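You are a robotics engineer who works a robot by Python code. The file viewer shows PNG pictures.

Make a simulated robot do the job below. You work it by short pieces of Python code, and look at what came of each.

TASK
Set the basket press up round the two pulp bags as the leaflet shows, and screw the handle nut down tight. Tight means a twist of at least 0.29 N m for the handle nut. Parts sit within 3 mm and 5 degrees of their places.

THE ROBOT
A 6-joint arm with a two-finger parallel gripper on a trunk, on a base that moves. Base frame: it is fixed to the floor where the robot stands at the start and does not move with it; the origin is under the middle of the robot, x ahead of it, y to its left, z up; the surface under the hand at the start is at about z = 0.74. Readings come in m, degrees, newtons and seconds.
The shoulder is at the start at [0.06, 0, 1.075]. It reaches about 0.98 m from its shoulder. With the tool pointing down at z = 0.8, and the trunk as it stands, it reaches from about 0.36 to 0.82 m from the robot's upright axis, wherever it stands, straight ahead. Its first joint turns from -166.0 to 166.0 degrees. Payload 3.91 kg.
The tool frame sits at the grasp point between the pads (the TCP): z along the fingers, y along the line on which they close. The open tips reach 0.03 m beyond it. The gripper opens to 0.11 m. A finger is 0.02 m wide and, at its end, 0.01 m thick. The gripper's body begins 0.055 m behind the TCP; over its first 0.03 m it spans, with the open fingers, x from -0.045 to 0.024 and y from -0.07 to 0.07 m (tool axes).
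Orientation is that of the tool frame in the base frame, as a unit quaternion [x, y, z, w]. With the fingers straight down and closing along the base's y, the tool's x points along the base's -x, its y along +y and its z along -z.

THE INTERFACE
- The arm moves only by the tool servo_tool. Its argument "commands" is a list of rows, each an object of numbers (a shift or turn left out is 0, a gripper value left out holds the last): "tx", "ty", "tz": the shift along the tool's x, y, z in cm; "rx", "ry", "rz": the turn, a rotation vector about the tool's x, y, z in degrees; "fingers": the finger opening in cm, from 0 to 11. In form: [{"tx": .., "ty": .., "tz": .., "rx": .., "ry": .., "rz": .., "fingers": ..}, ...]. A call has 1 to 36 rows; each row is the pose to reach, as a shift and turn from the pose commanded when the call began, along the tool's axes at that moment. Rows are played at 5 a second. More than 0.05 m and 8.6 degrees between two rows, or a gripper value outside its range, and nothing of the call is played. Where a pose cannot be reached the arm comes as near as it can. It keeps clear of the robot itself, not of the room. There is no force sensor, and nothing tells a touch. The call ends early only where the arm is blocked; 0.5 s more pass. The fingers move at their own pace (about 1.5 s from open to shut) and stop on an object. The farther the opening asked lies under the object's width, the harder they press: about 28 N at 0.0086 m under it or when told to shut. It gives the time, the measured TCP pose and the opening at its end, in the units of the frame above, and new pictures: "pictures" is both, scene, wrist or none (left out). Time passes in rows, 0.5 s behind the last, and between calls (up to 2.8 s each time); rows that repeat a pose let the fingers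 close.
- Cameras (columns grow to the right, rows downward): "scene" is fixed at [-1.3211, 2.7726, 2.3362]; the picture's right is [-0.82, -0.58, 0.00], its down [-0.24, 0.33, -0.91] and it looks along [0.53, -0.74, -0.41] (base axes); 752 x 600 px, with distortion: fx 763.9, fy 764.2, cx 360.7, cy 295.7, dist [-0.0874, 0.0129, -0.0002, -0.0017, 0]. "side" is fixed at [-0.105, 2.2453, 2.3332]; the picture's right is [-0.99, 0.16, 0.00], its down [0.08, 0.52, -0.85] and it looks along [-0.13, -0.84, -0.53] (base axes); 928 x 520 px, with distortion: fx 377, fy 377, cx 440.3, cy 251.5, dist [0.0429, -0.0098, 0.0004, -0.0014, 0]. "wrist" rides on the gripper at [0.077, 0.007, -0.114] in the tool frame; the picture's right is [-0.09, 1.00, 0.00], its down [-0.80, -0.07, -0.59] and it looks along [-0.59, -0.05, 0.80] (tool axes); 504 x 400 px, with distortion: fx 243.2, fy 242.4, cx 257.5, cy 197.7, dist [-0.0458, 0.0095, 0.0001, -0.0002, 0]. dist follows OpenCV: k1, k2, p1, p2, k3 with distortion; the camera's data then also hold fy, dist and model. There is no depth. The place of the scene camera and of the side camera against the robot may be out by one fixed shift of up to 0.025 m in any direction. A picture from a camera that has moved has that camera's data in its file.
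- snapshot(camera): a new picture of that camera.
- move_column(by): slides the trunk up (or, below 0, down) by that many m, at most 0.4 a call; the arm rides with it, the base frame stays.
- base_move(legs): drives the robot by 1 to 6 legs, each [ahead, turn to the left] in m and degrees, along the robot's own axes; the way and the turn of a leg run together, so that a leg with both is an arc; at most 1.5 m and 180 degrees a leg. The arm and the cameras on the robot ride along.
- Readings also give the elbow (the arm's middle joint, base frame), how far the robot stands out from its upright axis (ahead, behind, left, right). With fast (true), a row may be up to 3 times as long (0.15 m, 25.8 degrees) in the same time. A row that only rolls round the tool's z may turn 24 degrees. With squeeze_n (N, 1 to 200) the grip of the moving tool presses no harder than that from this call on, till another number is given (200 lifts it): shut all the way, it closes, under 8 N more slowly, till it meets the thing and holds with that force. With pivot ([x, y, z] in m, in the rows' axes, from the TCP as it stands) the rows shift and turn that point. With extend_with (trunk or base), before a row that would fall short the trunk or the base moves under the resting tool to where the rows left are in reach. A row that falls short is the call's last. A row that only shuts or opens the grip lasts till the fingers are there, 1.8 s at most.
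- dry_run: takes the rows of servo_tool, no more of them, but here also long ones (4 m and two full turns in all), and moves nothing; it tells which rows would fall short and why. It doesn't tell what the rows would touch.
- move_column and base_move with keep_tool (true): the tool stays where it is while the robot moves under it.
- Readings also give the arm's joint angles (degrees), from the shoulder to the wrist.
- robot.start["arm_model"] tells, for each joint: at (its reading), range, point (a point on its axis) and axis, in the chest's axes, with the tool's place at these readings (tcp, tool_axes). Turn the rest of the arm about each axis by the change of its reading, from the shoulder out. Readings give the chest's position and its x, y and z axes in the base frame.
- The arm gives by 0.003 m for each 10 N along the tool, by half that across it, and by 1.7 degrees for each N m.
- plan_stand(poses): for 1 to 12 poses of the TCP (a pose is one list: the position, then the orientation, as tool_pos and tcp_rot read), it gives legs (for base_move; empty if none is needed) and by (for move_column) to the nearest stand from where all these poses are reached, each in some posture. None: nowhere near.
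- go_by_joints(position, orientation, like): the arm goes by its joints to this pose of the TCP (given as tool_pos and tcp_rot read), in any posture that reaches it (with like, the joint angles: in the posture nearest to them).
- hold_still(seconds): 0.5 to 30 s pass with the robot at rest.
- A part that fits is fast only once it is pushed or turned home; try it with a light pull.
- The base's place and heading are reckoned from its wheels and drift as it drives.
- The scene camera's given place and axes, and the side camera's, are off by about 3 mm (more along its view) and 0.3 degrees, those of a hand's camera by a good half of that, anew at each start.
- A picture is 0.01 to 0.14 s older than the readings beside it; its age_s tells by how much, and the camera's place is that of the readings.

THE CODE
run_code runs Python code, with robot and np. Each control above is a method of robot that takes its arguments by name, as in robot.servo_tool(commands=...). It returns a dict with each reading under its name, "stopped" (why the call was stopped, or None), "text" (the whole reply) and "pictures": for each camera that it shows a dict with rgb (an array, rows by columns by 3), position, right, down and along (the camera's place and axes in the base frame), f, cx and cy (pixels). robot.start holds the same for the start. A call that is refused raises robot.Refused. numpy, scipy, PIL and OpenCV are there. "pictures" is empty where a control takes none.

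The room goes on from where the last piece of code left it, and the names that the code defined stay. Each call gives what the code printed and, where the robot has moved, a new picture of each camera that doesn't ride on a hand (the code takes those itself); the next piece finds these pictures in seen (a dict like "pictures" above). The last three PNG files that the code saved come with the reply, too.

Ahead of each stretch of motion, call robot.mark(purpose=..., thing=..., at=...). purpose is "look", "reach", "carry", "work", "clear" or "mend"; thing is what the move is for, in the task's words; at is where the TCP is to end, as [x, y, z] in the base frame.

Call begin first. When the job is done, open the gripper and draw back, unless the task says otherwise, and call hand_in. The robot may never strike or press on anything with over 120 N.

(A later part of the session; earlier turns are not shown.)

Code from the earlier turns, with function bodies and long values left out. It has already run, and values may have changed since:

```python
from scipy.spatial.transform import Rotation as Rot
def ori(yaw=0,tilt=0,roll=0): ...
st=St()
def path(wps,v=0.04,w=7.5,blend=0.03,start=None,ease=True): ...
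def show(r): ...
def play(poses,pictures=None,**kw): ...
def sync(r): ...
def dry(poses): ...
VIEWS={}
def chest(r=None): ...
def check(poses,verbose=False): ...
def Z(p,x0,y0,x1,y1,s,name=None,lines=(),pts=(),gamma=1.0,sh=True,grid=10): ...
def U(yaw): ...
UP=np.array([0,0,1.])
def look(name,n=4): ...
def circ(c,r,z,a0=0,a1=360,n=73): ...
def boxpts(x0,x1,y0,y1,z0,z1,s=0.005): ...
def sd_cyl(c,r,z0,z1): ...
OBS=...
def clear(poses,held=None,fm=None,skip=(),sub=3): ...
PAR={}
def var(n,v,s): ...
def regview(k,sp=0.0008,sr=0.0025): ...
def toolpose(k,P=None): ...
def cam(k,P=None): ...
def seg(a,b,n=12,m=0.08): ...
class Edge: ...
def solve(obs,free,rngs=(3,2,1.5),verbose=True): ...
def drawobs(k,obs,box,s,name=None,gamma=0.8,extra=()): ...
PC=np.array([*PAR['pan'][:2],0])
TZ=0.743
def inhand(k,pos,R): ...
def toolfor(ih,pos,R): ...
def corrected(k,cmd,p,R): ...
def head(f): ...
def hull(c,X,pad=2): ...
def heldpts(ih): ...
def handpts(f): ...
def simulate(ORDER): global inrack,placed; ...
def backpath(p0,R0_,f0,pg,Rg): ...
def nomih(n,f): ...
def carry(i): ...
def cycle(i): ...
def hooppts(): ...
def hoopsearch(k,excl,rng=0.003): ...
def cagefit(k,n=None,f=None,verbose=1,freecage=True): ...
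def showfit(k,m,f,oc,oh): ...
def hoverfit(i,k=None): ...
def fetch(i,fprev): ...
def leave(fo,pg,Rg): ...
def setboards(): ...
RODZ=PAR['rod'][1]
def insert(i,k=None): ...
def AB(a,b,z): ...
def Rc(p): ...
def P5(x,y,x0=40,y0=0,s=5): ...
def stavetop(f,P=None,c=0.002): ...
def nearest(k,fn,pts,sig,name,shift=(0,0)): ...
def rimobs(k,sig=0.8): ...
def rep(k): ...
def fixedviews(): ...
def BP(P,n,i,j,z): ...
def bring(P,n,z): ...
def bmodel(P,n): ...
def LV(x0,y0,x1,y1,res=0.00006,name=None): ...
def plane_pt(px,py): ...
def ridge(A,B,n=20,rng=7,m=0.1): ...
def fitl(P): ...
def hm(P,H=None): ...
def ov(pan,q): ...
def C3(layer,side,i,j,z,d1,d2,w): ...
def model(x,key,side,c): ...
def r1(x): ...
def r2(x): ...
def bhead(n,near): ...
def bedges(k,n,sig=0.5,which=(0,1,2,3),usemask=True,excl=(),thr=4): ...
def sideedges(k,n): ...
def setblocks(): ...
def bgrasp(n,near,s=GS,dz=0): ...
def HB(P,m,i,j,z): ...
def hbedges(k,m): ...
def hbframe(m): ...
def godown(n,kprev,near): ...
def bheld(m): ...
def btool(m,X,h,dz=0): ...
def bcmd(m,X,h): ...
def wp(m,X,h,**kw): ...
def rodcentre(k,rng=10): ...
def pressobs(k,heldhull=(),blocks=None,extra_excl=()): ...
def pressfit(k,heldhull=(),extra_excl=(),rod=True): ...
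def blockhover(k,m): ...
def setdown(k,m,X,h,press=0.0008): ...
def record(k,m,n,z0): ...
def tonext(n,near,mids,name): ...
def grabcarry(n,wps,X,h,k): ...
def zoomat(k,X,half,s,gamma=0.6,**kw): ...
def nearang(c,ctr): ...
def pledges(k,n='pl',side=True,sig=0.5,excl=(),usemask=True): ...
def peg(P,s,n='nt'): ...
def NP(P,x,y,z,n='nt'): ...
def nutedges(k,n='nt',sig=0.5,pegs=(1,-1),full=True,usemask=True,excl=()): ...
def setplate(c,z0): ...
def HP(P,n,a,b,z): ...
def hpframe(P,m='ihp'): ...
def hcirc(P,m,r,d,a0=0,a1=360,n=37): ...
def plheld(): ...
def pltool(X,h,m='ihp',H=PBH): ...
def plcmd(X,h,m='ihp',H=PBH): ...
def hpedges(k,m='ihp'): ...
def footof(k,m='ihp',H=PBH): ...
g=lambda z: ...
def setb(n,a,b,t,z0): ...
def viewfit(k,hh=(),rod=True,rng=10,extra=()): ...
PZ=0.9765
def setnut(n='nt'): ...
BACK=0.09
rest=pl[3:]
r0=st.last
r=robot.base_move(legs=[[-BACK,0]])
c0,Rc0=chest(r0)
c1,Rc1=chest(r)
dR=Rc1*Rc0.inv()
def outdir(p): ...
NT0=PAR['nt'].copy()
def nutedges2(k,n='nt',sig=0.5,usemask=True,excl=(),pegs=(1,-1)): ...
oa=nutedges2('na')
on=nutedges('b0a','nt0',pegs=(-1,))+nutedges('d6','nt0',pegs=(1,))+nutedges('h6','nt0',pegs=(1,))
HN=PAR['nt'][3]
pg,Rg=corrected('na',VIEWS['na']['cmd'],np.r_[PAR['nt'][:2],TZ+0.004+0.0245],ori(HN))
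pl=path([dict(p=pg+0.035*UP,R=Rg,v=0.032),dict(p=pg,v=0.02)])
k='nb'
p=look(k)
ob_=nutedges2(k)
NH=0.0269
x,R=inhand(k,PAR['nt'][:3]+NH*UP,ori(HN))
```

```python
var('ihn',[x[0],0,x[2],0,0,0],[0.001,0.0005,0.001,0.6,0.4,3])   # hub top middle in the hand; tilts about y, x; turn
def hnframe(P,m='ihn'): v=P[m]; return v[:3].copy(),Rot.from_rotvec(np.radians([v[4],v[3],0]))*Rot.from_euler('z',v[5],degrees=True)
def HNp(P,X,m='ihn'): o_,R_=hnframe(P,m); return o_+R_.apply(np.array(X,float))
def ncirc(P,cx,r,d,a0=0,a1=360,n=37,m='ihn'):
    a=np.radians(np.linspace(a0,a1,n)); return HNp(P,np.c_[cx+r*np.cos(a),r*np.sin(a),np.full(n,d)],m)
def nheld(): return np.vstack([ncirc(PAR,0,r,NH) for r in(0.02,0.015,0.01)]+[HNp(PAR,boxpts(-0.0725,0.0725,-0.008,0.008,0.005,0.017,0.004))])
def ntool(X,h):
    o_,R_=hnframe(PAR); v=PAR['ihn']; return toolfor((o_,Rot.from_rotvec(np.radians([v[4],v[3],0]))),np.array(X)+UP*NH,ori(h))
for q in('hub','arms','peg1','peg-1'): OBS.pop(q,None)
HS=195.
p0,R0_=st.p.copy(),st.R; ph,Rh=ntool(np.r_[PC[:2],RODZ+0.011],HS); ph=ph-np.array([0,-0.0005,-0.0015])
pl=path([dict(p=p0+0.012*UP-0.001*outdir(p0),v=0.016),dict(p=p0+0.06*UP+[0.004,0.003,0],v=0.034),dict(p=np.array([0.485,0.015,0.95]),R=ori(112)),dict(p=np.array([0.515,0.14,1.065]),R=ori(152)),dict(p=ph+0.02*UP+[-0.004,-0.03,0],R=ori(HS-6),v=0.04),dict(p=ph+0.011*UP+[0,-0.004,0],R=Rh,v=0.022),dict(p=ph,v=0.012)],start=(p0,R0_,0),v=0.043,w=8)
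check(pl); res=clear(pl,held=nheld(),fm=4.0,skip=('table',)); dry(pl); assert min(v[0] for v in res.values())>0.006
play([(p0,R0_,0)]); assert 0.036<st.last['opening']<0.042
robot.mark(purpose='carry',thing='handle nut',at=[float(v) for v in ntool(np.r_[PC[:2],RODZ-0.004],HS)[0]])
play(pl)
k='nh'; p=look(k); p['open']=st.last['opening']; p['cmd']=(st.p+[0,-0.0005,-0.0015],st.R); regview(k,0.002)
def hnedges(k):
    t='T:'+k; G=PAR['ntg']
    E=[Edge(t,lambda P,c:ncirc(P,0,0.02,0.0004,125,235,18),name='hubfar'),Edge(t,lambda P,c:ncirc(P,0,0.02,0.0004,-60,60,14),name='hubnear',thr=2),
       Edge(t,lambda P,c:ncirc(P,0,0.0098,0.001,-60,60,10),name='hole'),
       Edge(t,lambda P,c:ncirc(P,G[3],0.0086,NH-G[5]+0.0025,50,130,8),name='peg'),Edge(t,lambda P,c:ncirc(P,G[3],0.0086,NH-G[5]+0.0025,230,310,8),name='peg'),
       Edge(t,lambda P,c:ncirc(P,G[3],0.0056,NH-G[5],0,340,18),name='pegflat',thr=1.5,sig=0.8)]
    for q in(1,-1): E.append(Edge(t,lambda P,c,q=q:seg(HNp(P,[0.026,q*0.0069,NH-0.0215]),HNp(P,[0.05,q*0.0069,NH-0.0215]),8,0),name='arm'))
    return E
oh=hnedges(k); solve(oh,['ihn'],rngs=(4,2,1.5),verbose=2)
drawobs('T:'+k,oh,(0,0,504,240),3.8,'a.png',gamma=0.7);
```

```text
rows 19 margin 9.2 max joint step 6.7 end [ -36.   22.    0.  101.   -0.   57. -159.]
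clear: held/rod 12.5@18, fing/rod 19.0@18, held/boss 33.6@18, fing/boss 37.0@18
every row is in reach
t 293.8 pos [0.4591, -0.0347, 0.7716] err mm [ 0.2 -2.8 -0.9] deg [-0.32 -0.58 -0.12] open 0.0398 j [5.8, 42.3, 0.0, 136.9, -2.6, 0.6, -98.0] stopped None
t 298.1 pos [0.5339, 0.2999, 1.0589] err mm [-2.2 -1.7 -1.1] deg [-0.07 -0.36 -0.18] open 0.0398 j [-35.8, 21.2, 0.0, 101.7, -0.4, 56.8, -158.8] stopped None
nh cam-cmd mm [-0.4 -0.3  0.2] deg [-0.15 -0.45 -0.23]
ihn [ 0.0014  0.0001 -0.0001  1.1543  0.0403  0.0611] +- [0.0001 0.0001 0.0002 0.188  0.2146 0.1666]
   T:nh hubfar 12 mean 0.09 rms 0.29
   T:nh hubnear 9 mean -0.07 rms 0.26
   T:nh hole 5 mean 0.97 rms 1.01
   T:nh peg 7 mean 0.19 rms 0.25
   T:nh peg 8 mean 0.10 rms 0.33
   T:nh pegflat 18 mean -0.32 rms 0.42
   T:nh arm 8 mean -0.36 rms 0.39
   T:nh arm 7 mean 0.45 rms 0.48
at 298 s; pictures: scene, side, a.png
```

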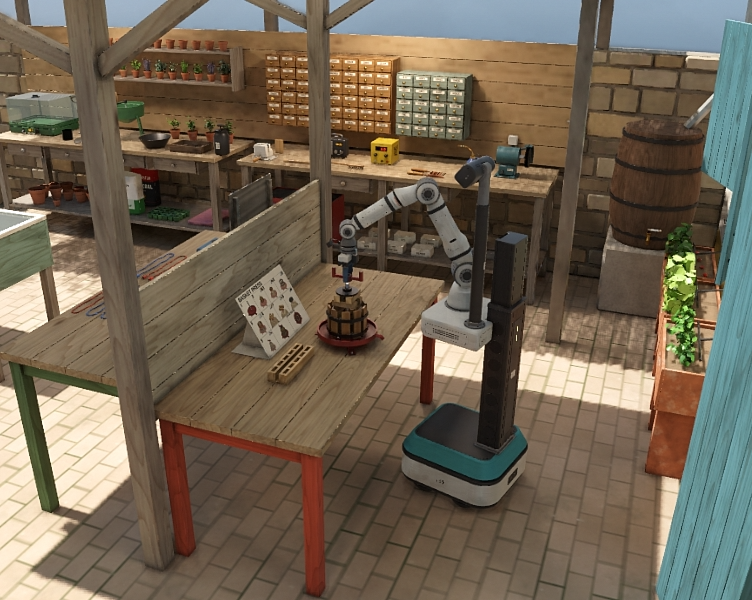

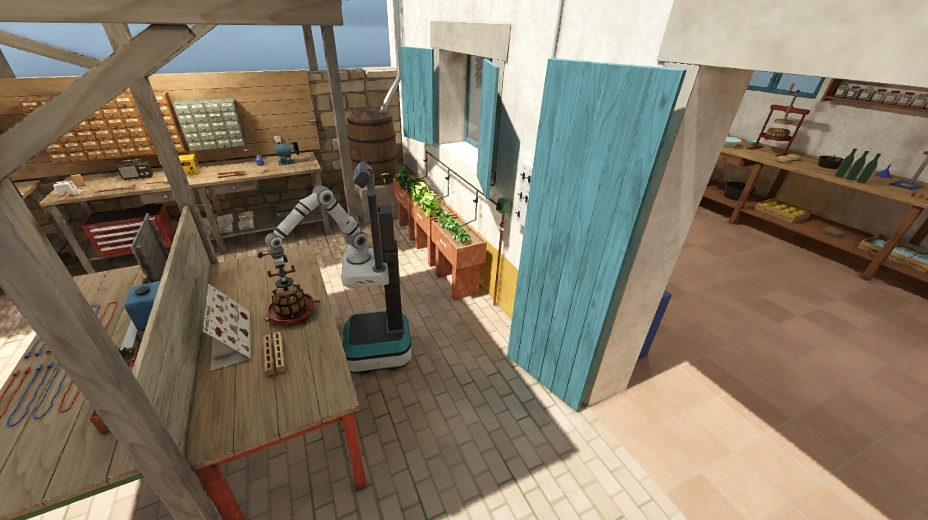

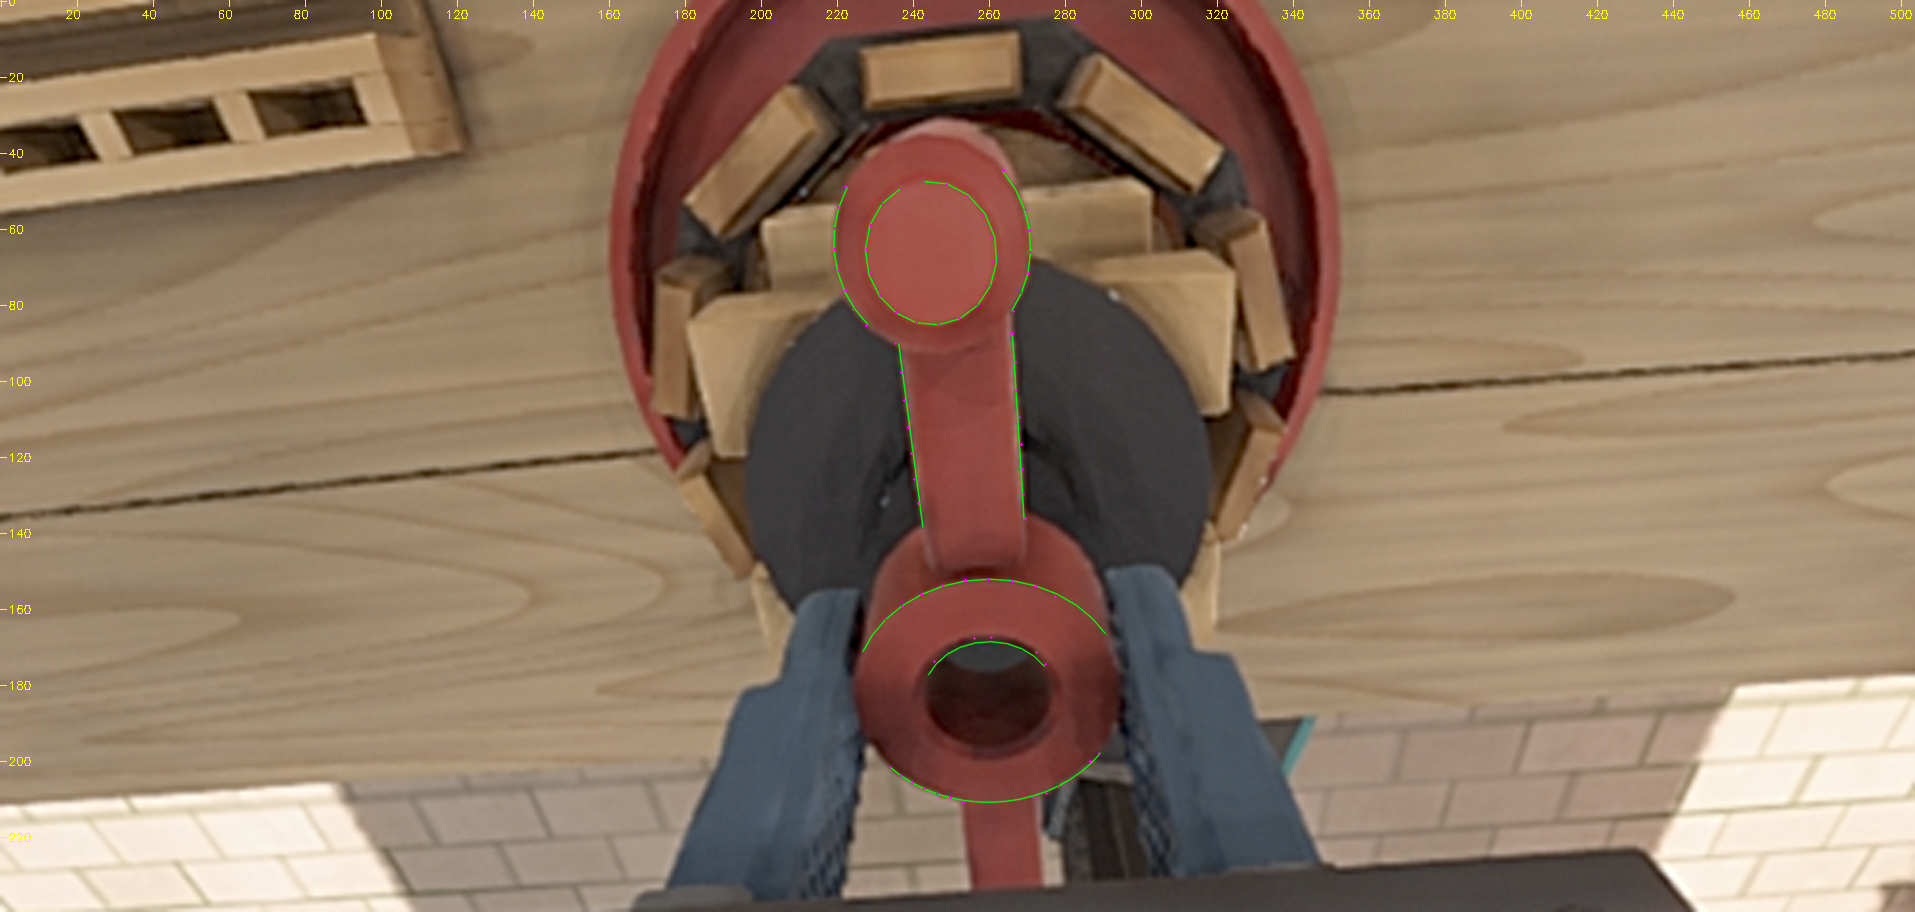

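```python
a_h=PAR['ihn'].copy()
var('ihn',[x[0],x[1],x[2],0,0,0],[0.001,0.0005,0.001,0.6,0.4,3]); ob2=hnedges('nb'); solve(ob2,['ihn'],rngs=(4,2,1.5),verbose=1); a_b=PAR['ihn'].copy()
print('diff',(a_h-a_b).round(4))
var('ihn',[a_h[0]-(a_b[0]-x[0])*0.5,a_h[1],a_h[2]-(a_b[2]-x[2])*0.5,a_h[3]-a_b[3],0,a_h[5]],[0.0005,0.0005,0.0005,0.5,0.4,3])
k='nh'; tc=cam('T:'+k)
def nuthulls(k):
    tc=cam('T:'+k)
    return [hull(tc,np.vstack([ncirc(PAR,0,0.02,d) for d in(0,NH)]),2),hull(tc,HNp(PAR,boxpts(0,0.064,-0.007,0.007,0.005,0.017,0.01)),2),hull(tc,np.vstack([ncirc(PAR,0.064,0.0088,d) for d in(-0.025,0.017)]),2)]
def platehull(k): return [hull(cam(k),np.vstack([circ(PC,0.05,PZ),circ(PC,0.05,PZ+0.008)]),2)]
var('pl',np.r_[PAR['pl'][:2],0.9762],[0.0003,0.0003,0.0003])
def rimedges(k,ex):
    a=nearang(cam(k),PC); G='plg'
    return [Edge(k,lambda P,c:circ(P['pl'],0.0497,P['pl'][2]+0.008,a+60,a+300,48),name='plrim',excl=ex),Edge(k,lambda P,c:circ(P['pl'],0.0497,P['pl'][2],a-42,a+42,16),name='plfoot',excl=ex,sig=0.8)]
def nutview(k,rng=6):
    ex=nuthulls(k); e=rimedges(k,ex); solve(e,['v_'+k],rngs=(rng,3),verbose=0)
    return viewfit(k,ex+platehull(k),rod=False,extra=e)
def nfoot(k):
    pt,Rt=toolpose(k); X=pt+Rt.apply(HNp(PAR,[0,0,NH])); n=(Rt*hnframe(PAR)[1]).apply([0,0,-1]); e=(Rt*hnframe(PAR)[1]).apply([-1,0,0])
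    print('nut foot z %.1f'%(X[2]*1000),'xy',((X[:2]-PC[:2])*1000).round(1),'tilt',np.degrees(n[:2]).round(2),'arms at %.1f'%np.degrees(np.arctan2(e[1],e[0]))); return X
o=nutview(k); nfoot(k); drawobs(k,o,(140,0,380,230),5,'a.png',gamma=0.7,extra=[circ(PC,0.006,RODZ)]);
```

```text
ihn [ 0.0016  0.0008 -0.      0.9193 -0.4459  0.45  ] +- [0.0001 0.0001 0.0002 0.1793 0.1978 0.1321]
diff [-0.0002 -0.0007 -0.      0.235   0.4862 -0.3889]
tool [  -2.2    1.2 1059.8] true-cmd [ 0.3 -2.7 -0.3] [-0.18 -0.41 -0.19]
nut foot z 1032.4 xy [ 0.8 -2.3] tilt [-0.64  0.12] arms at -165.2
at 298 s; pictures: a.png
```

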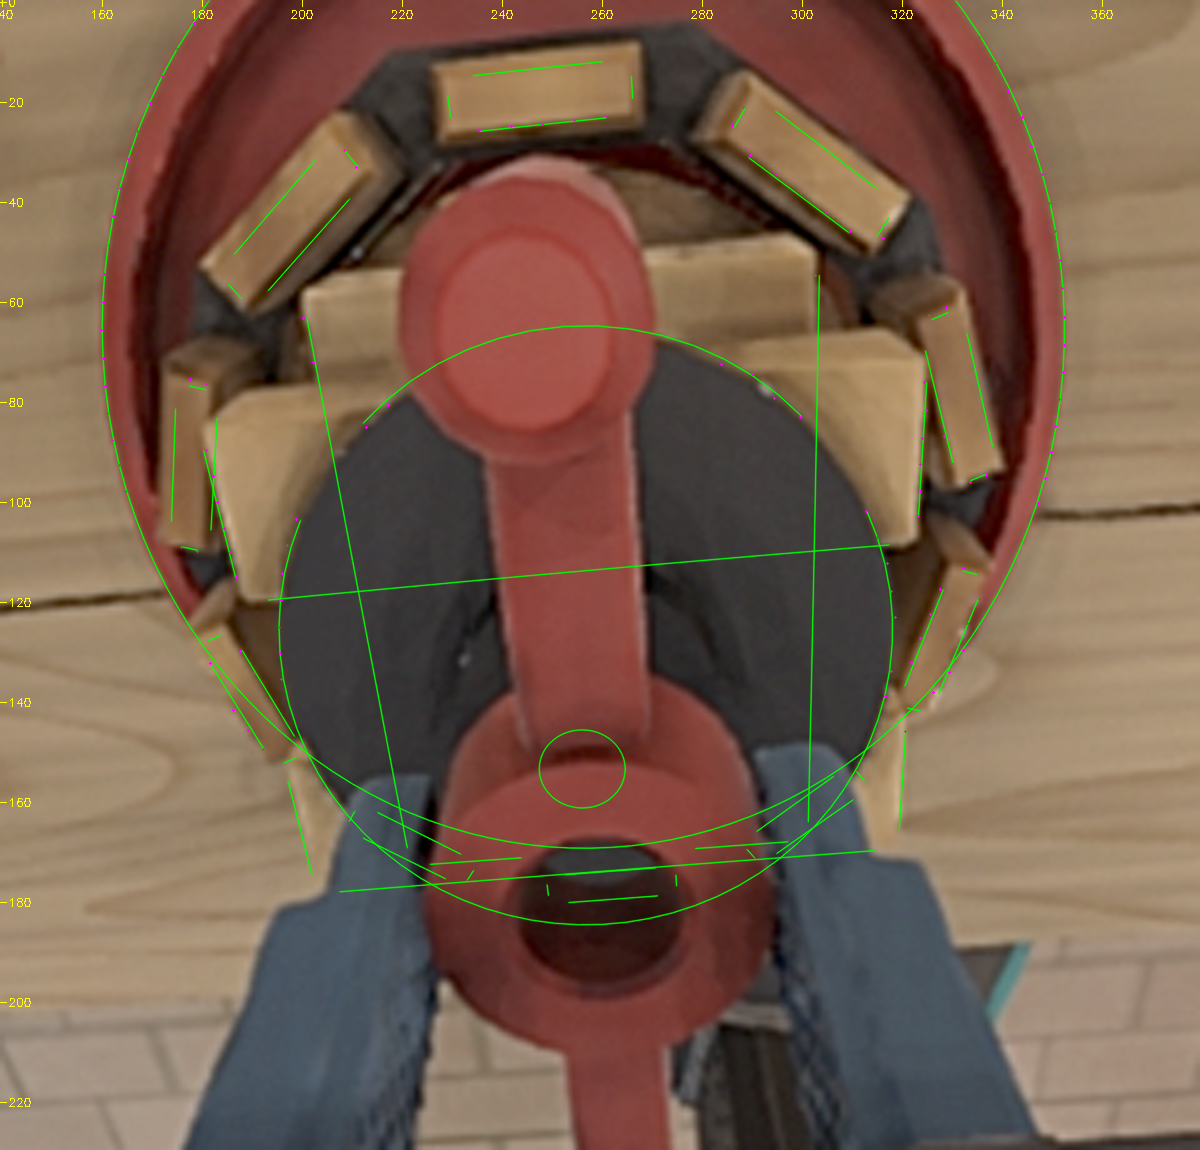

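```python
cmd=(st.p.copy(),st.R)
gn=lambda z,h=HS,kk='nh',cc=cmd:(*corrected(kk,cc,*ntool(np.r_[PC[:2],z],h)),0)
play([gn(z) for z in (1.029,1.025,1.021,1.018,1.015,1.013)])
def nlook(k,prev,dz=0):
    e=toolpose(prev)[0]-VIEWS[prev]['cmd0'][0]
    p=look(k); p['open']=st.last['opening']; p['cmd0']=(st.p.copy(),st.R); p['cmd']=(st.p+e+dz*UP,st.R); regview(k,0.0015)
    keep=PAR['ihn'].copy(); var('ihn',keep,[0.001,0.0005,0.001,0.6,0.4,10]); oh=hnedges(k); solve(oh,['ihn'],rngs=(4,2,1.5),verbose=0)
    d=PAR['ihn']-a_h; print('nut in hand, change since pick-up: mm',(d[:3]*1000).round(1),'deg',d[3:].round(1)); PAR['ihn']=IHN0+d*[1,1,1,0,0,1]
    o=nutview(k); X=nfoot(k); drawobs(k,o,(140,0,380,230),5,'a.png',gamma=0.7,extra=[circ(PC,0.006,RODZ)]); return X
IHN0=PAR['ihn'].copy(); VIEWS['nh']['cmd0']=cmd
X=nlook('n0','nh')
```

```text
t 299.5 pos [0.5345, 0.3, 1.0407] err mm [-1.1 -3.8  0.1] deg [-0.19 -0.07 -0.37] open 0.0398 j [-35.7, 23.0, 0.0, 102.2, 0.3, 55.2, -159.2] stopped None
n0 cam-cmd mm [ 0.2 -1.   1. ] deg [-0.18 -0.35 -0.43]
nut in hand, change since pick-up: mm [ 0.   0.  -0.1] deg [0.7 0.1 0.1]
tool [   0.1    0.6 1041.6] true-cmd [ 0.7 -2.5  0.9] [-0.28 -0.22 -0.35]
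nut foot z 1014.3 xy [0.3 0.1] tilt [0.19 0.11] arms at -165.4
at 300 s; pictures: scene, side, a.png
```

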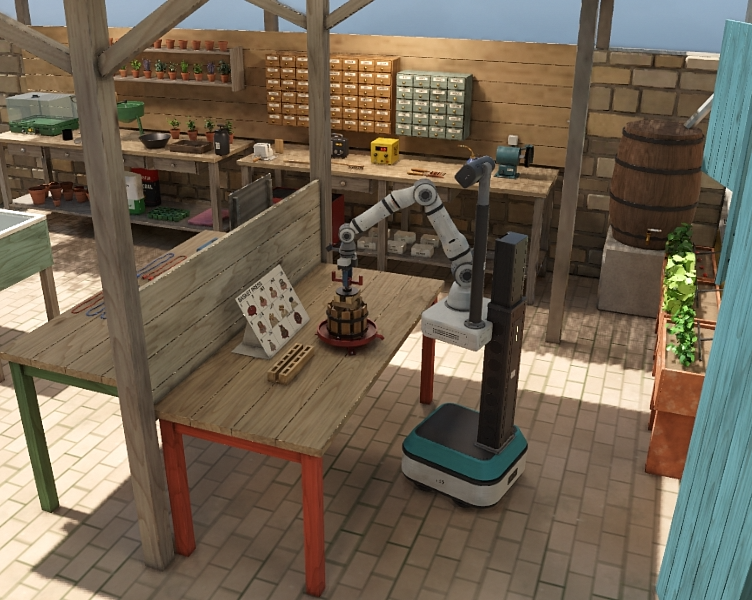

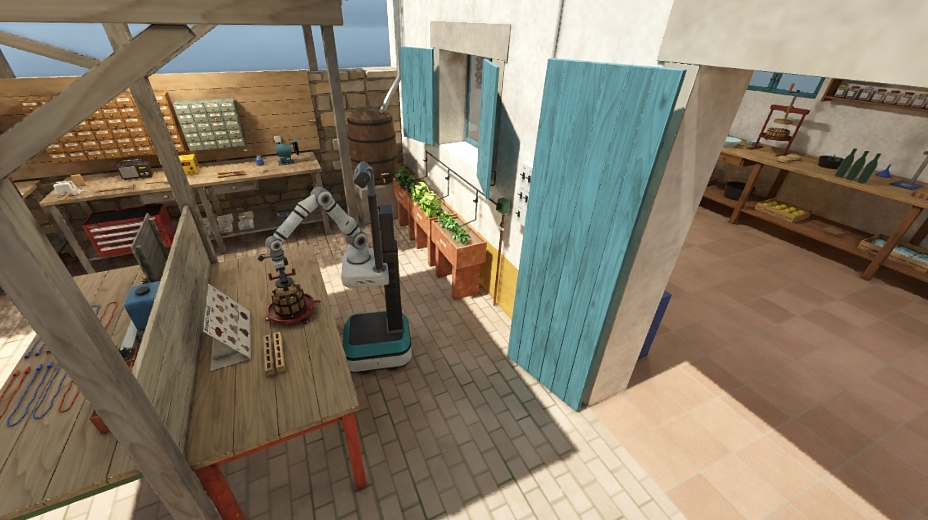

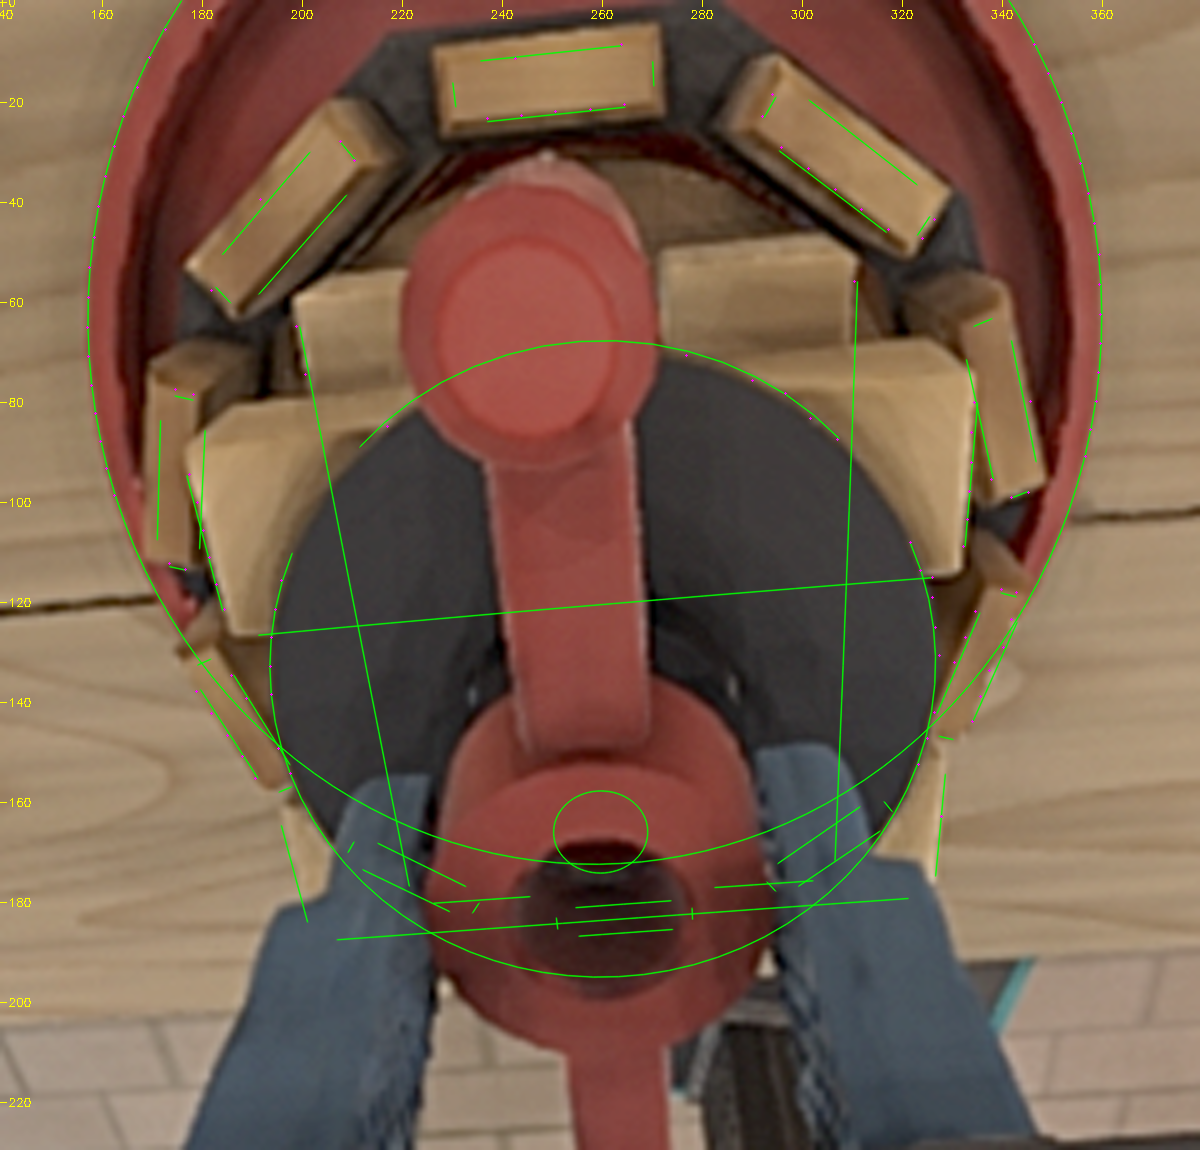

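```python
def roll(deg,pitch,step=20.,piv=None,f=0,dz0=0,**kw):
    """roll about the hub's axis (positive: clockwise from above), feeding down by pitch per turn"""
    piv=np.array(HNp(PAR,[0,0,0.013])*[1,1,0] if piv is None else piv,float)
    n=int(np.ceil(abs(deg)/step)); w=np.ones(n+1); w[0]=w[-1]=0.5
    if n==1: w=np.ones(2)
    a=np.cumsum(w)/w.sum()*deg
    rows=[dict(rz=float(t),tz=float((t/360*pitch+dz0*t/deg)*100),fingers=float(f)) for t in a]
    r=robot.servo_tool(commands=rows,pivot=[float(v) for v in piv],**kw); st.last=r
    R1=st.R*Rot.from_euler('z',deg,degrees=True); st.p=st.p+st.R.apply(piv+[0,0,rows[-1]['tz']/100])-R1.apply(piv); st.R=R1; st.f=f; show(r)
    if r['stopped']: print(r['text']); sync(r); raise RuntimeError('stopped')
    return r
print(HNp(PAR,[0,0,0.013]))
robot.mark(purpose='work',thing='handle nut',at=[float(PC[0]),float(PC[1]),1.0255])
roll(120,0.004); X=nlook('n1','n0')
```

```text
[0.0011 0.0001 0.0134]
t 301.3 pos [0.5364, 0.3021, 1.0388] err mm [-0.7 -2.9 -0.5] deg [ 0.27 -0.77 -0.47] open 0.0397 j [-35.8, 23.1, 0.0, 102.3, 0.2, 54.4, -39.0] stopped None
n1 cam-cmd mm [ 0.2 -1.5  0.5] deg [ 0.05 -0.66 -0.48]
nut in hand, change since pick-up: mm [ 0.1 -0.1 -0.3] deg [ 0.4 -0.1  0.1]
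tool [   0.8   -0.3 1039.6] true-cmd [-0.1 -2.8  0.3] [ 0.05 -0.6  -0.36]
nut foot z 1012.6 xy [-0.2 -0.2] tilt [0.1  0.07] arms at 74.6
at 301 s; pictures: scene, side, a.png
```

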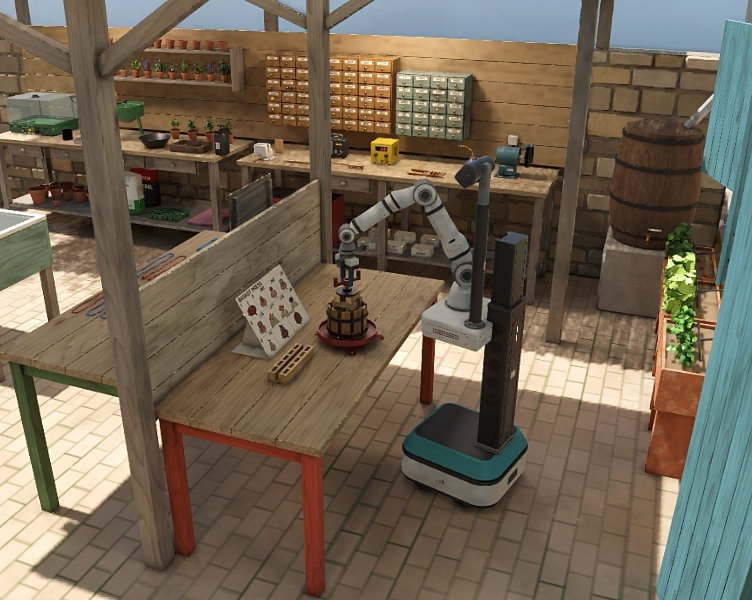

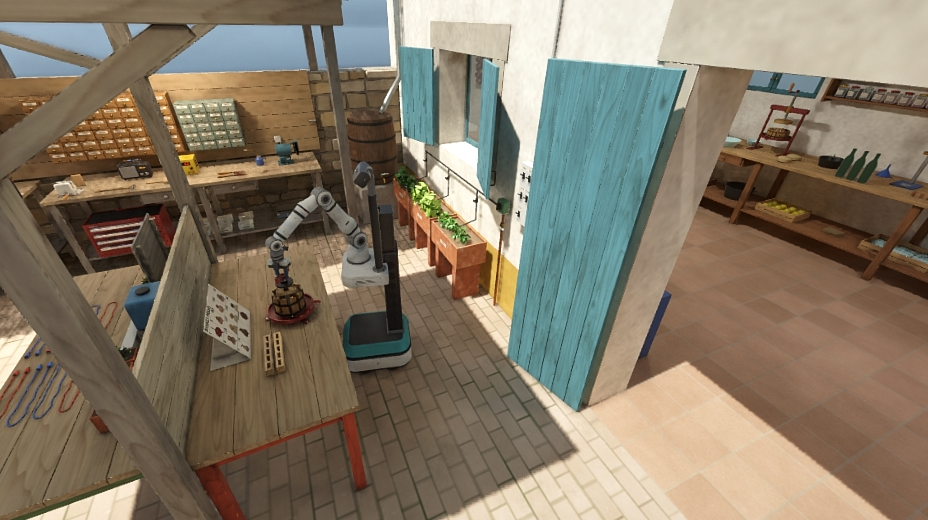

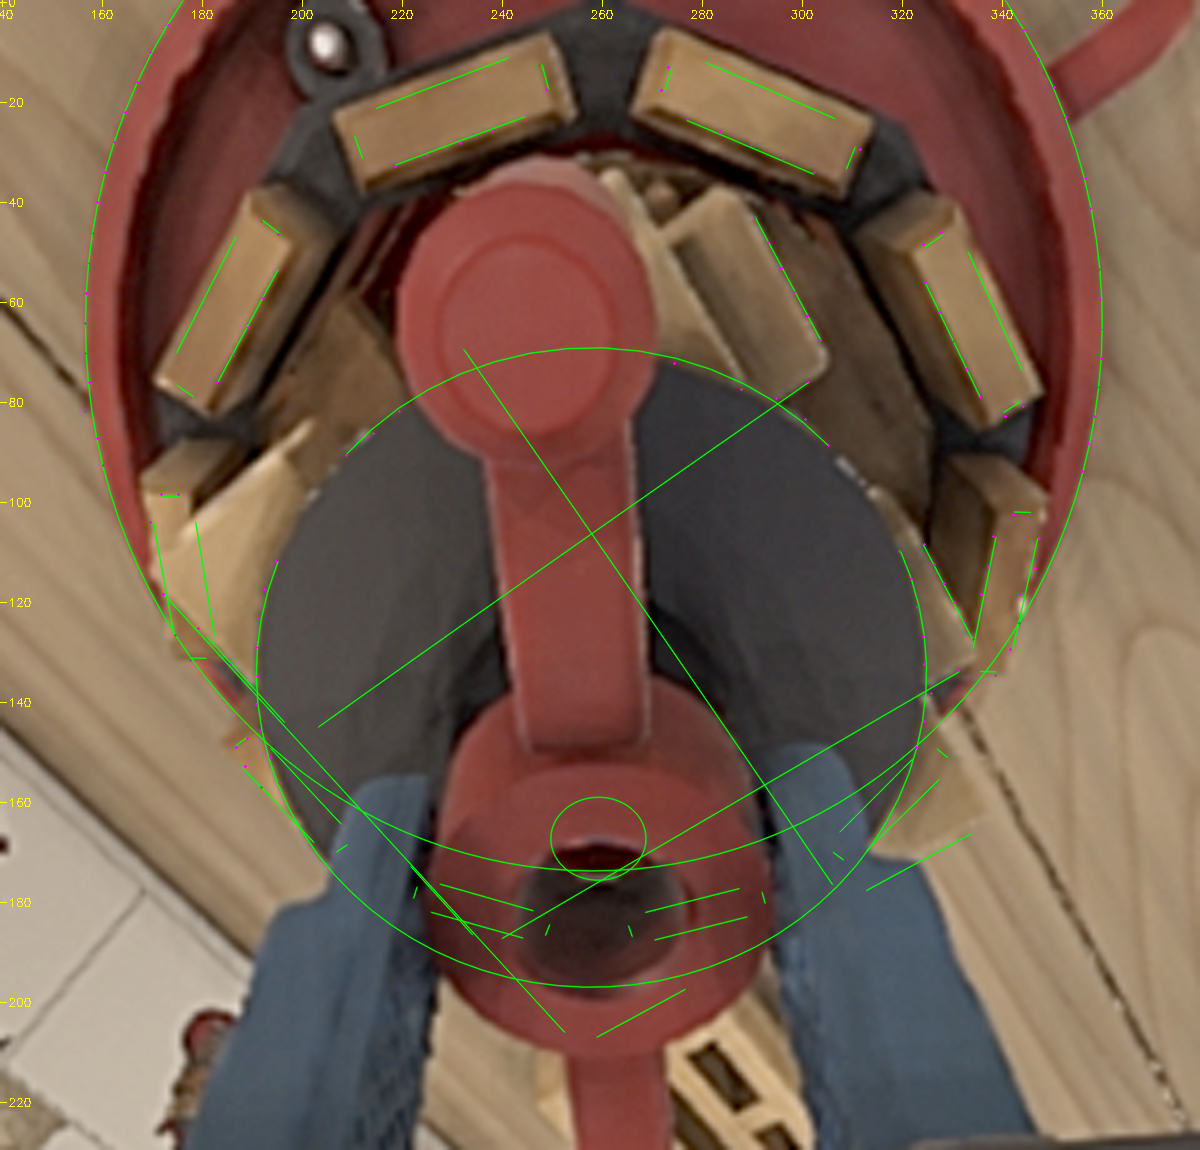

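```python
roll(200,0.005); X=nlook('n2','n1')
```

```text
t 303.8 pos [0.5353, 0.3005, 1.0381] err mm [-0.8 -2.4  1.6] deg [-0.27 -0.59 -0.26] open 0.0397 j [-35.8, 23.1, 0.0, 102.7, 0.0, 54.3, 161.0] stopped None
n2 cam-cmd mm [-1.7 -0.1  1. ] deg [-0.1  -0.74 -0.34]
nut in hand, change since pick-up: mm [-0.  -0.2  0.1] deg [ 0.1 -0.   0.2]
tool [  -0.1    0.3 1038.2] true-cmd [ 0.6 -1.9  1.6] [-0.28 -0.64 -0.32]
nut foot z 1010.7 xy [0.3 0.6] tilt [-0.14 -0.03] arms at -125.4
at 304 s; pictures: scene, side, a.png
```

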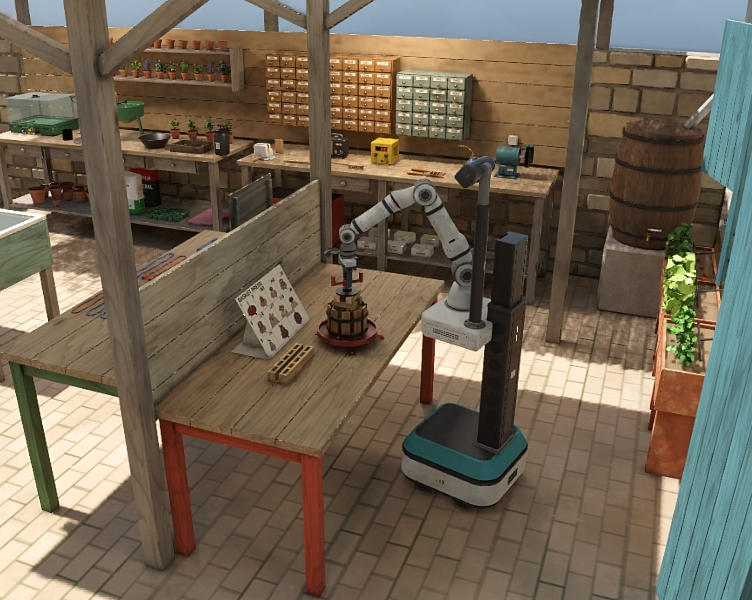

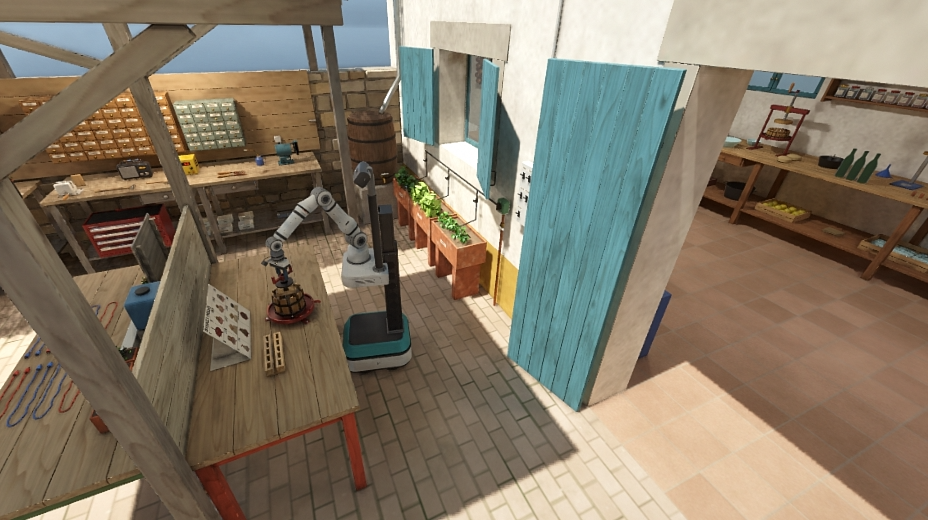

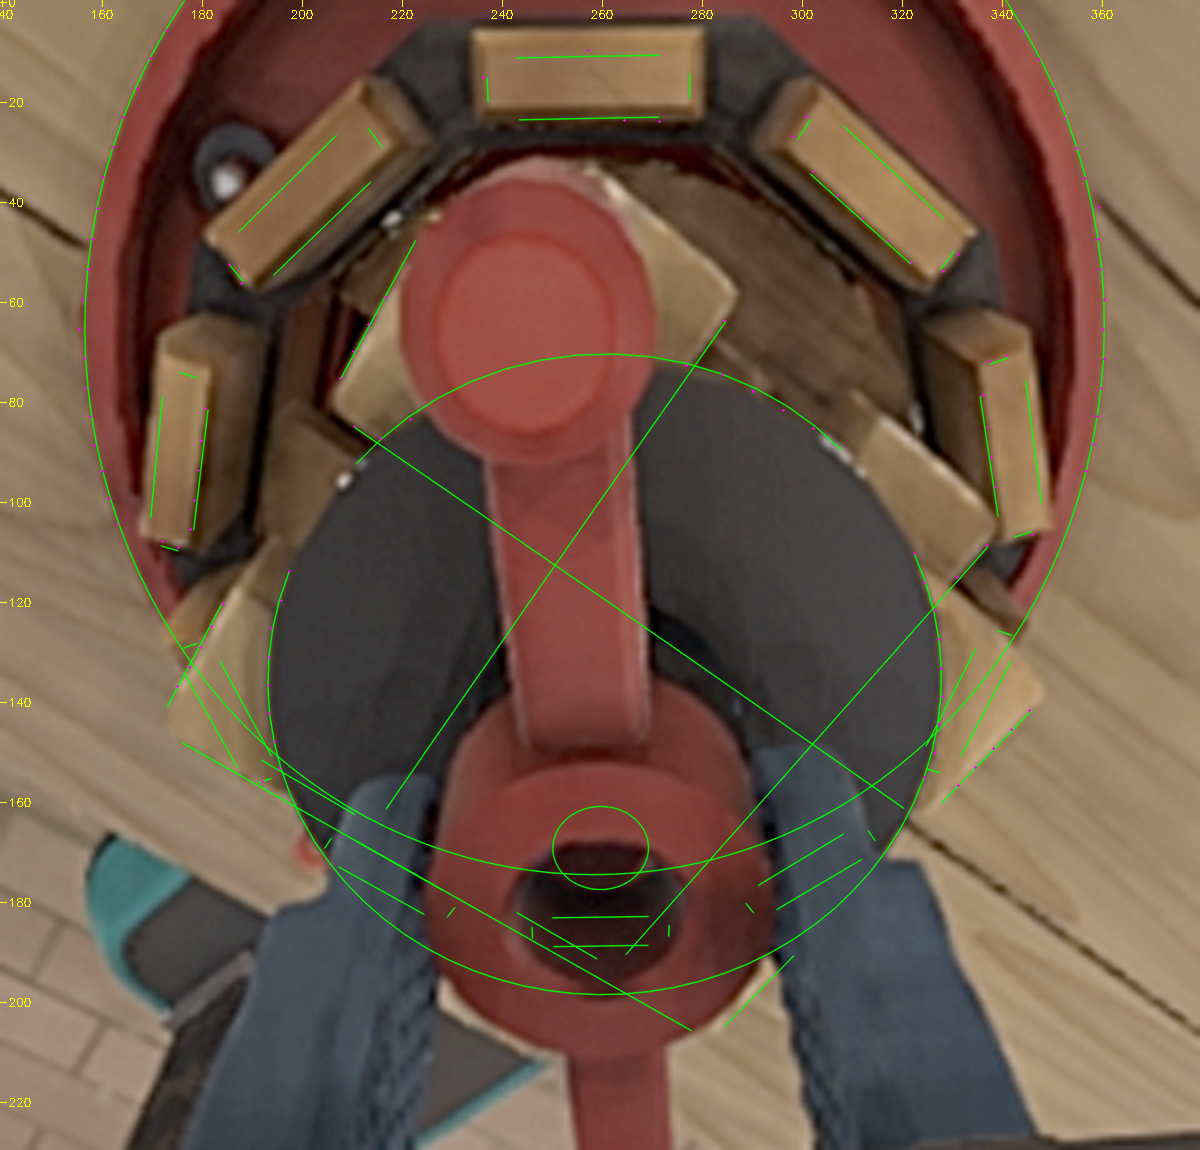

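```python
ERR_N=np.array([0.0003,-0.0023,-0.0005]); EROT_N=Rot.from_rotvec([-0.1,-0.5,-0.3],degrees=True); TIP=0.0245
def ncmd(p,h): return np.array(p)-ERR_N,EROT_N.inv()*ori(h)
def fing(r,phi,ztip,h,f): p,R=ncmd(np.r_[PC[:2],ztip+TIP]+r*U(phi),h); return (p,R,f)
foot0,arm0=1.0107,-125.4
var('nt',[PC[0],PC[1],foot0,arm0],[0.0005,0.0005,0.001,20]); setnut()
RS=0.045; zt=foot0+0.003; zup=foot0+0.034; h0=-125.1
p0,R0_=st.p.copy(),st.R
pre=[fing(0.0005,-30,zt+0.012,h0,4.9),fing(0.003,-30,zt+0.026,h0+1,4.9),fing(0.014,-25,zup+0.001,h0+4,3.2),fing(0.03,-22,zup+0.002,h0+9,1.2),fing(0.042,-26,zup,h0+15,0),fing(RS,-36,zup-0.007,h0+21,0),fing(RS,-50,zt+0.012,h0+27,0),fing(RS,-66,zt+0.003,h0+33,0),fing(RS,-82,zt,h0+39,0)]
phis=[-95,-107,-121]; 
while len(phis)<25: phis.append(phis[-1]-20)
phis+=[phis[-1]-16,phis[-1]-8-16]
DL=24.
spin=[fing(RS,ph_,zt-max(0,(arm0+DL-ph_))/360*0.004,h0+39+5.6*(i+1),0) for i,ph_ in enumerate(phis)]
print(len(pre+spin),phis[-1],'turned',arm0+DL-phis[-1],'heading',h0+39+5.6*len(phis))
check(pre+spin); st.f=4.9; clear(pre); st.f=0; dry(pre+spin)
# clearance to hub, plate and pegs while pushing
prev=None
for (p,R,f),ph_ in zip(spin,phis):
    X=(EROT_N*R).apply(handpts(0))+p+ERR_N; arm=min(arm0,ph_-DL); z=foot0-(arm0-arm)/360*0.004; c=np.r_[PC[:2],z]
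    print(round(ph_),'hub %.1f peg %.1f plate %.1f'%tuple(1000*q(X).min() for q in(sd_cyl(c,0.02,z,z+0.027),sd_cyl(c+0.064*U(arm),0.0086,z+0.01,z+0.0525),OBS['plate'])),end=' | ')
```

```text
36 -585 turned 483.6 heading 65.1
rows 36 margin 11.6 max joint step 7.2 end [-41.  23.   0. 103.   0.  54. -25.]
clear: fing/hub 2.8@0, fing/arms 9.3@8, fing/rod 13.6@0, fing/boss 18.2@0, fing/peg1 21.7@8, fing/plate 29.6@8, body/peg1 30.8@8, fing/B2 37.8@8, fing/B1 38.9@8
would fall short: row 35, 36 (row 35: joint 6 at its end (1 is at the shoulder); short by 0.006 m and 167.0 degrees; another posture of the arm reaches the last pose; with extend_with the robot looks for a place from which the rows are in reach)
-95 hub 14.3 peg 11.3 plate 29.2 | -107 hub 11.8 peg 6.6 plate 29.1 | -121 hub 9.9 peg 4.4 plate 29.0 | -141 hub 11.3 peg 5.4 plate 28.8 | -161 hub 11.3 peg 10.5 plate 28.5 | -181 hub 9.9 peg 10.9 plate 28.3 | -201 hub 12.9 peg 6.0 plate 28.1 | -221 hub 15.7 peg 4.1 plate 27.9 | -241 hub 13.0 peg 6.7 plate 27.6 | -261 hub 10.0 peg 4.5 plate 27.4 | -281 hub 11.2 peg 5.3 plate 27.2 | -301 hub 11.4 peg 10.4 plate 27.0 | -321 hub 9.9 peg 10.9 plate 26.8 | -341 hub 12.8 peg 6.2 plate 26.5 | -361 hub 15.7 peg 4.1 plate 26.3 | -381 hub 13.1 peg 6.7 plate 26.1 | -401 hub 10.0 peg 4.6 plate 25.9 | -421 hub 11.1 peg 5.1 plate 25.6 | -441 hub 11.5 peg 10.3 plate 25.4 | -461 hub 9.9 peg 11.0 plate 25.2 | -481 hub 12.6 peg 6.3 plate 25.0 | -501 hub 15.7 peg 4.0 plate 24.8 | -521 hub 13.2 peg 6.6 plate 24.5 | -541 hub 10.0 peg 4.7 plate 24.3 | -561 hub 11.0 peg 5.0 plate 24.1 | -577 hub 12.0 peg 9.5 plate 23.9 | -585 hub 10.5 peg 11.2 plate 23.8 |
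at 304 s; pictures: scene, side
```

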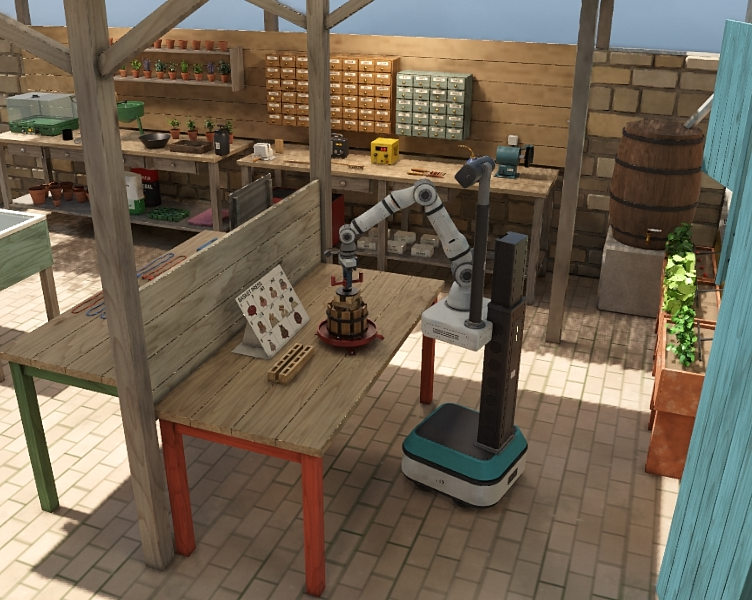

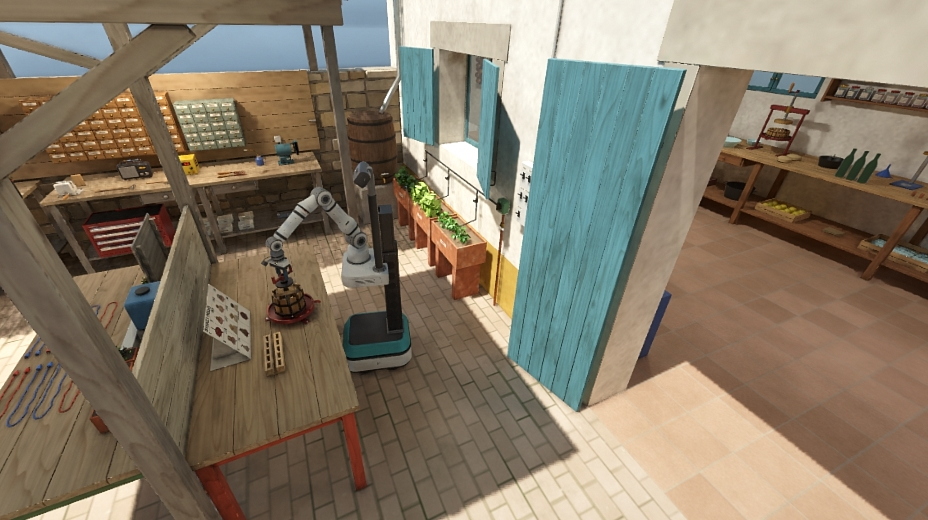

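```python
def torows(poses):
    rows=[]; pr=np.zeros(3)
    for p,R,f in poses:
        t=st.R.inv().apply(np.array(p)-st.p)*100; r=(st.R.inv()*R).as_rotvec(degrees=True); a=np.linalg.norm(r)
        if a>1e-6:
            r2=r-360*r/a
            if np.linalg.norm(r2-pr)<np.linalg.norm(r-pr): r=r2
        pr=r
        rows.append(dict(tx=float(t[0]),ty=float(t[1]),tz=float(t[2]),rx=float(r[0]),ry=float(r[1]),rz=float(r[2]),fingers=float(f)))
    return rows
RS=0.044
pre=[(p0,R0_,5.2),fing(0.0005,-30,zt+0.012,h0,5.2),fing(0.003,-30,zt+0.026,h0+1,5.2),fing(0.014,-25,zup+0.001,h0+4,3.2),fing(0.03,-22,zup+0.003,h0+9,1.0),fing(0.042,-26,zup+0.002,h0+14,0),fing(RS,-36,zup-0.005,h0+19,0),fing(RS,-50,zt+0.013,h0+24,0),fing(RS,-66,zt+0.003,h0+29,0),fing(RS,-82,zt,h0+34,0)]
phis=[-95,-107,-121]
while len(phis)<24: phis.append(phis[-1]-20)
phis+=[phis[-1]-16,phis[-1]-8-16]
spin=[fing(RS,ph_,zt-max(0,(arm0+DL-ph_))/360*0.004,h0+34+5.3*(i+1),0) for i,ph_ in enumerate(phis)]
hcur=h0+34+5.3*len(phis); phicur=phis[-1]; print(len(pre+spin),phicur,hcur)
check(pre+spin); r=dry(pre+spin); assert 'every row is in reach' in r['text']
robot.mark(purpose='work',thing='handle nut',at=[float(v) for v in spin[-1][0]])
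play(pre+spin)
k='n3'; p=look(k); p['open']=st.last['opening']; p['cmd']=(st.p+ERR_N,EROT_N*st.R); regview(k,0.001)
armcur=phicur-DL; footcur=foot0-(arm0-armcur)/360*0.004; print(armcur,footcur)
def nutlines(P=None,n='nt'):
    P=P or PAR; z=P[n][2]
    return [circ(P[n],0.02,z+NH)]+[circ(peg(P,s,n),0.0086,z+0.0497) for s in(1,-1)]+[np.array([NP(P,-0.06,q*0.007,0.0219,n),NP(P,0.06,q*0.007,0.0219,n)]) for q in(1,-1)]
var('nt',[PC[0],PC[1],footcur,armcur],[0.0005,0.0005,0.002,20])
Z(cam(k),60,0,450,240,4.5,'a.png',gamma=0.7,lines=nutlines());
```

```text
36 -565 46.69999999999999
rows 36 margin 11.6 max joint step 6.8 end [-40.  22.   0. 106.   0.  53.  -7.]
every row is in reach
t 312.0 pos [0.4948, 0.3182, 1.0318] err mm [-1.9 -4.  -1.7] deg [ 0.03  0.06 -0.23] open 0.0 j [-40.0, 21.3, 0.0, 106.6, 0.5, 52.5, -7.1] stopped None
n3 cam-cmd mm [-0.6 -2.4 -1. ] deg [-0.04  0.15 -0.14]
-589.0 1.0055488888888888
at 312 s; pictures: scene, side, a.png
```

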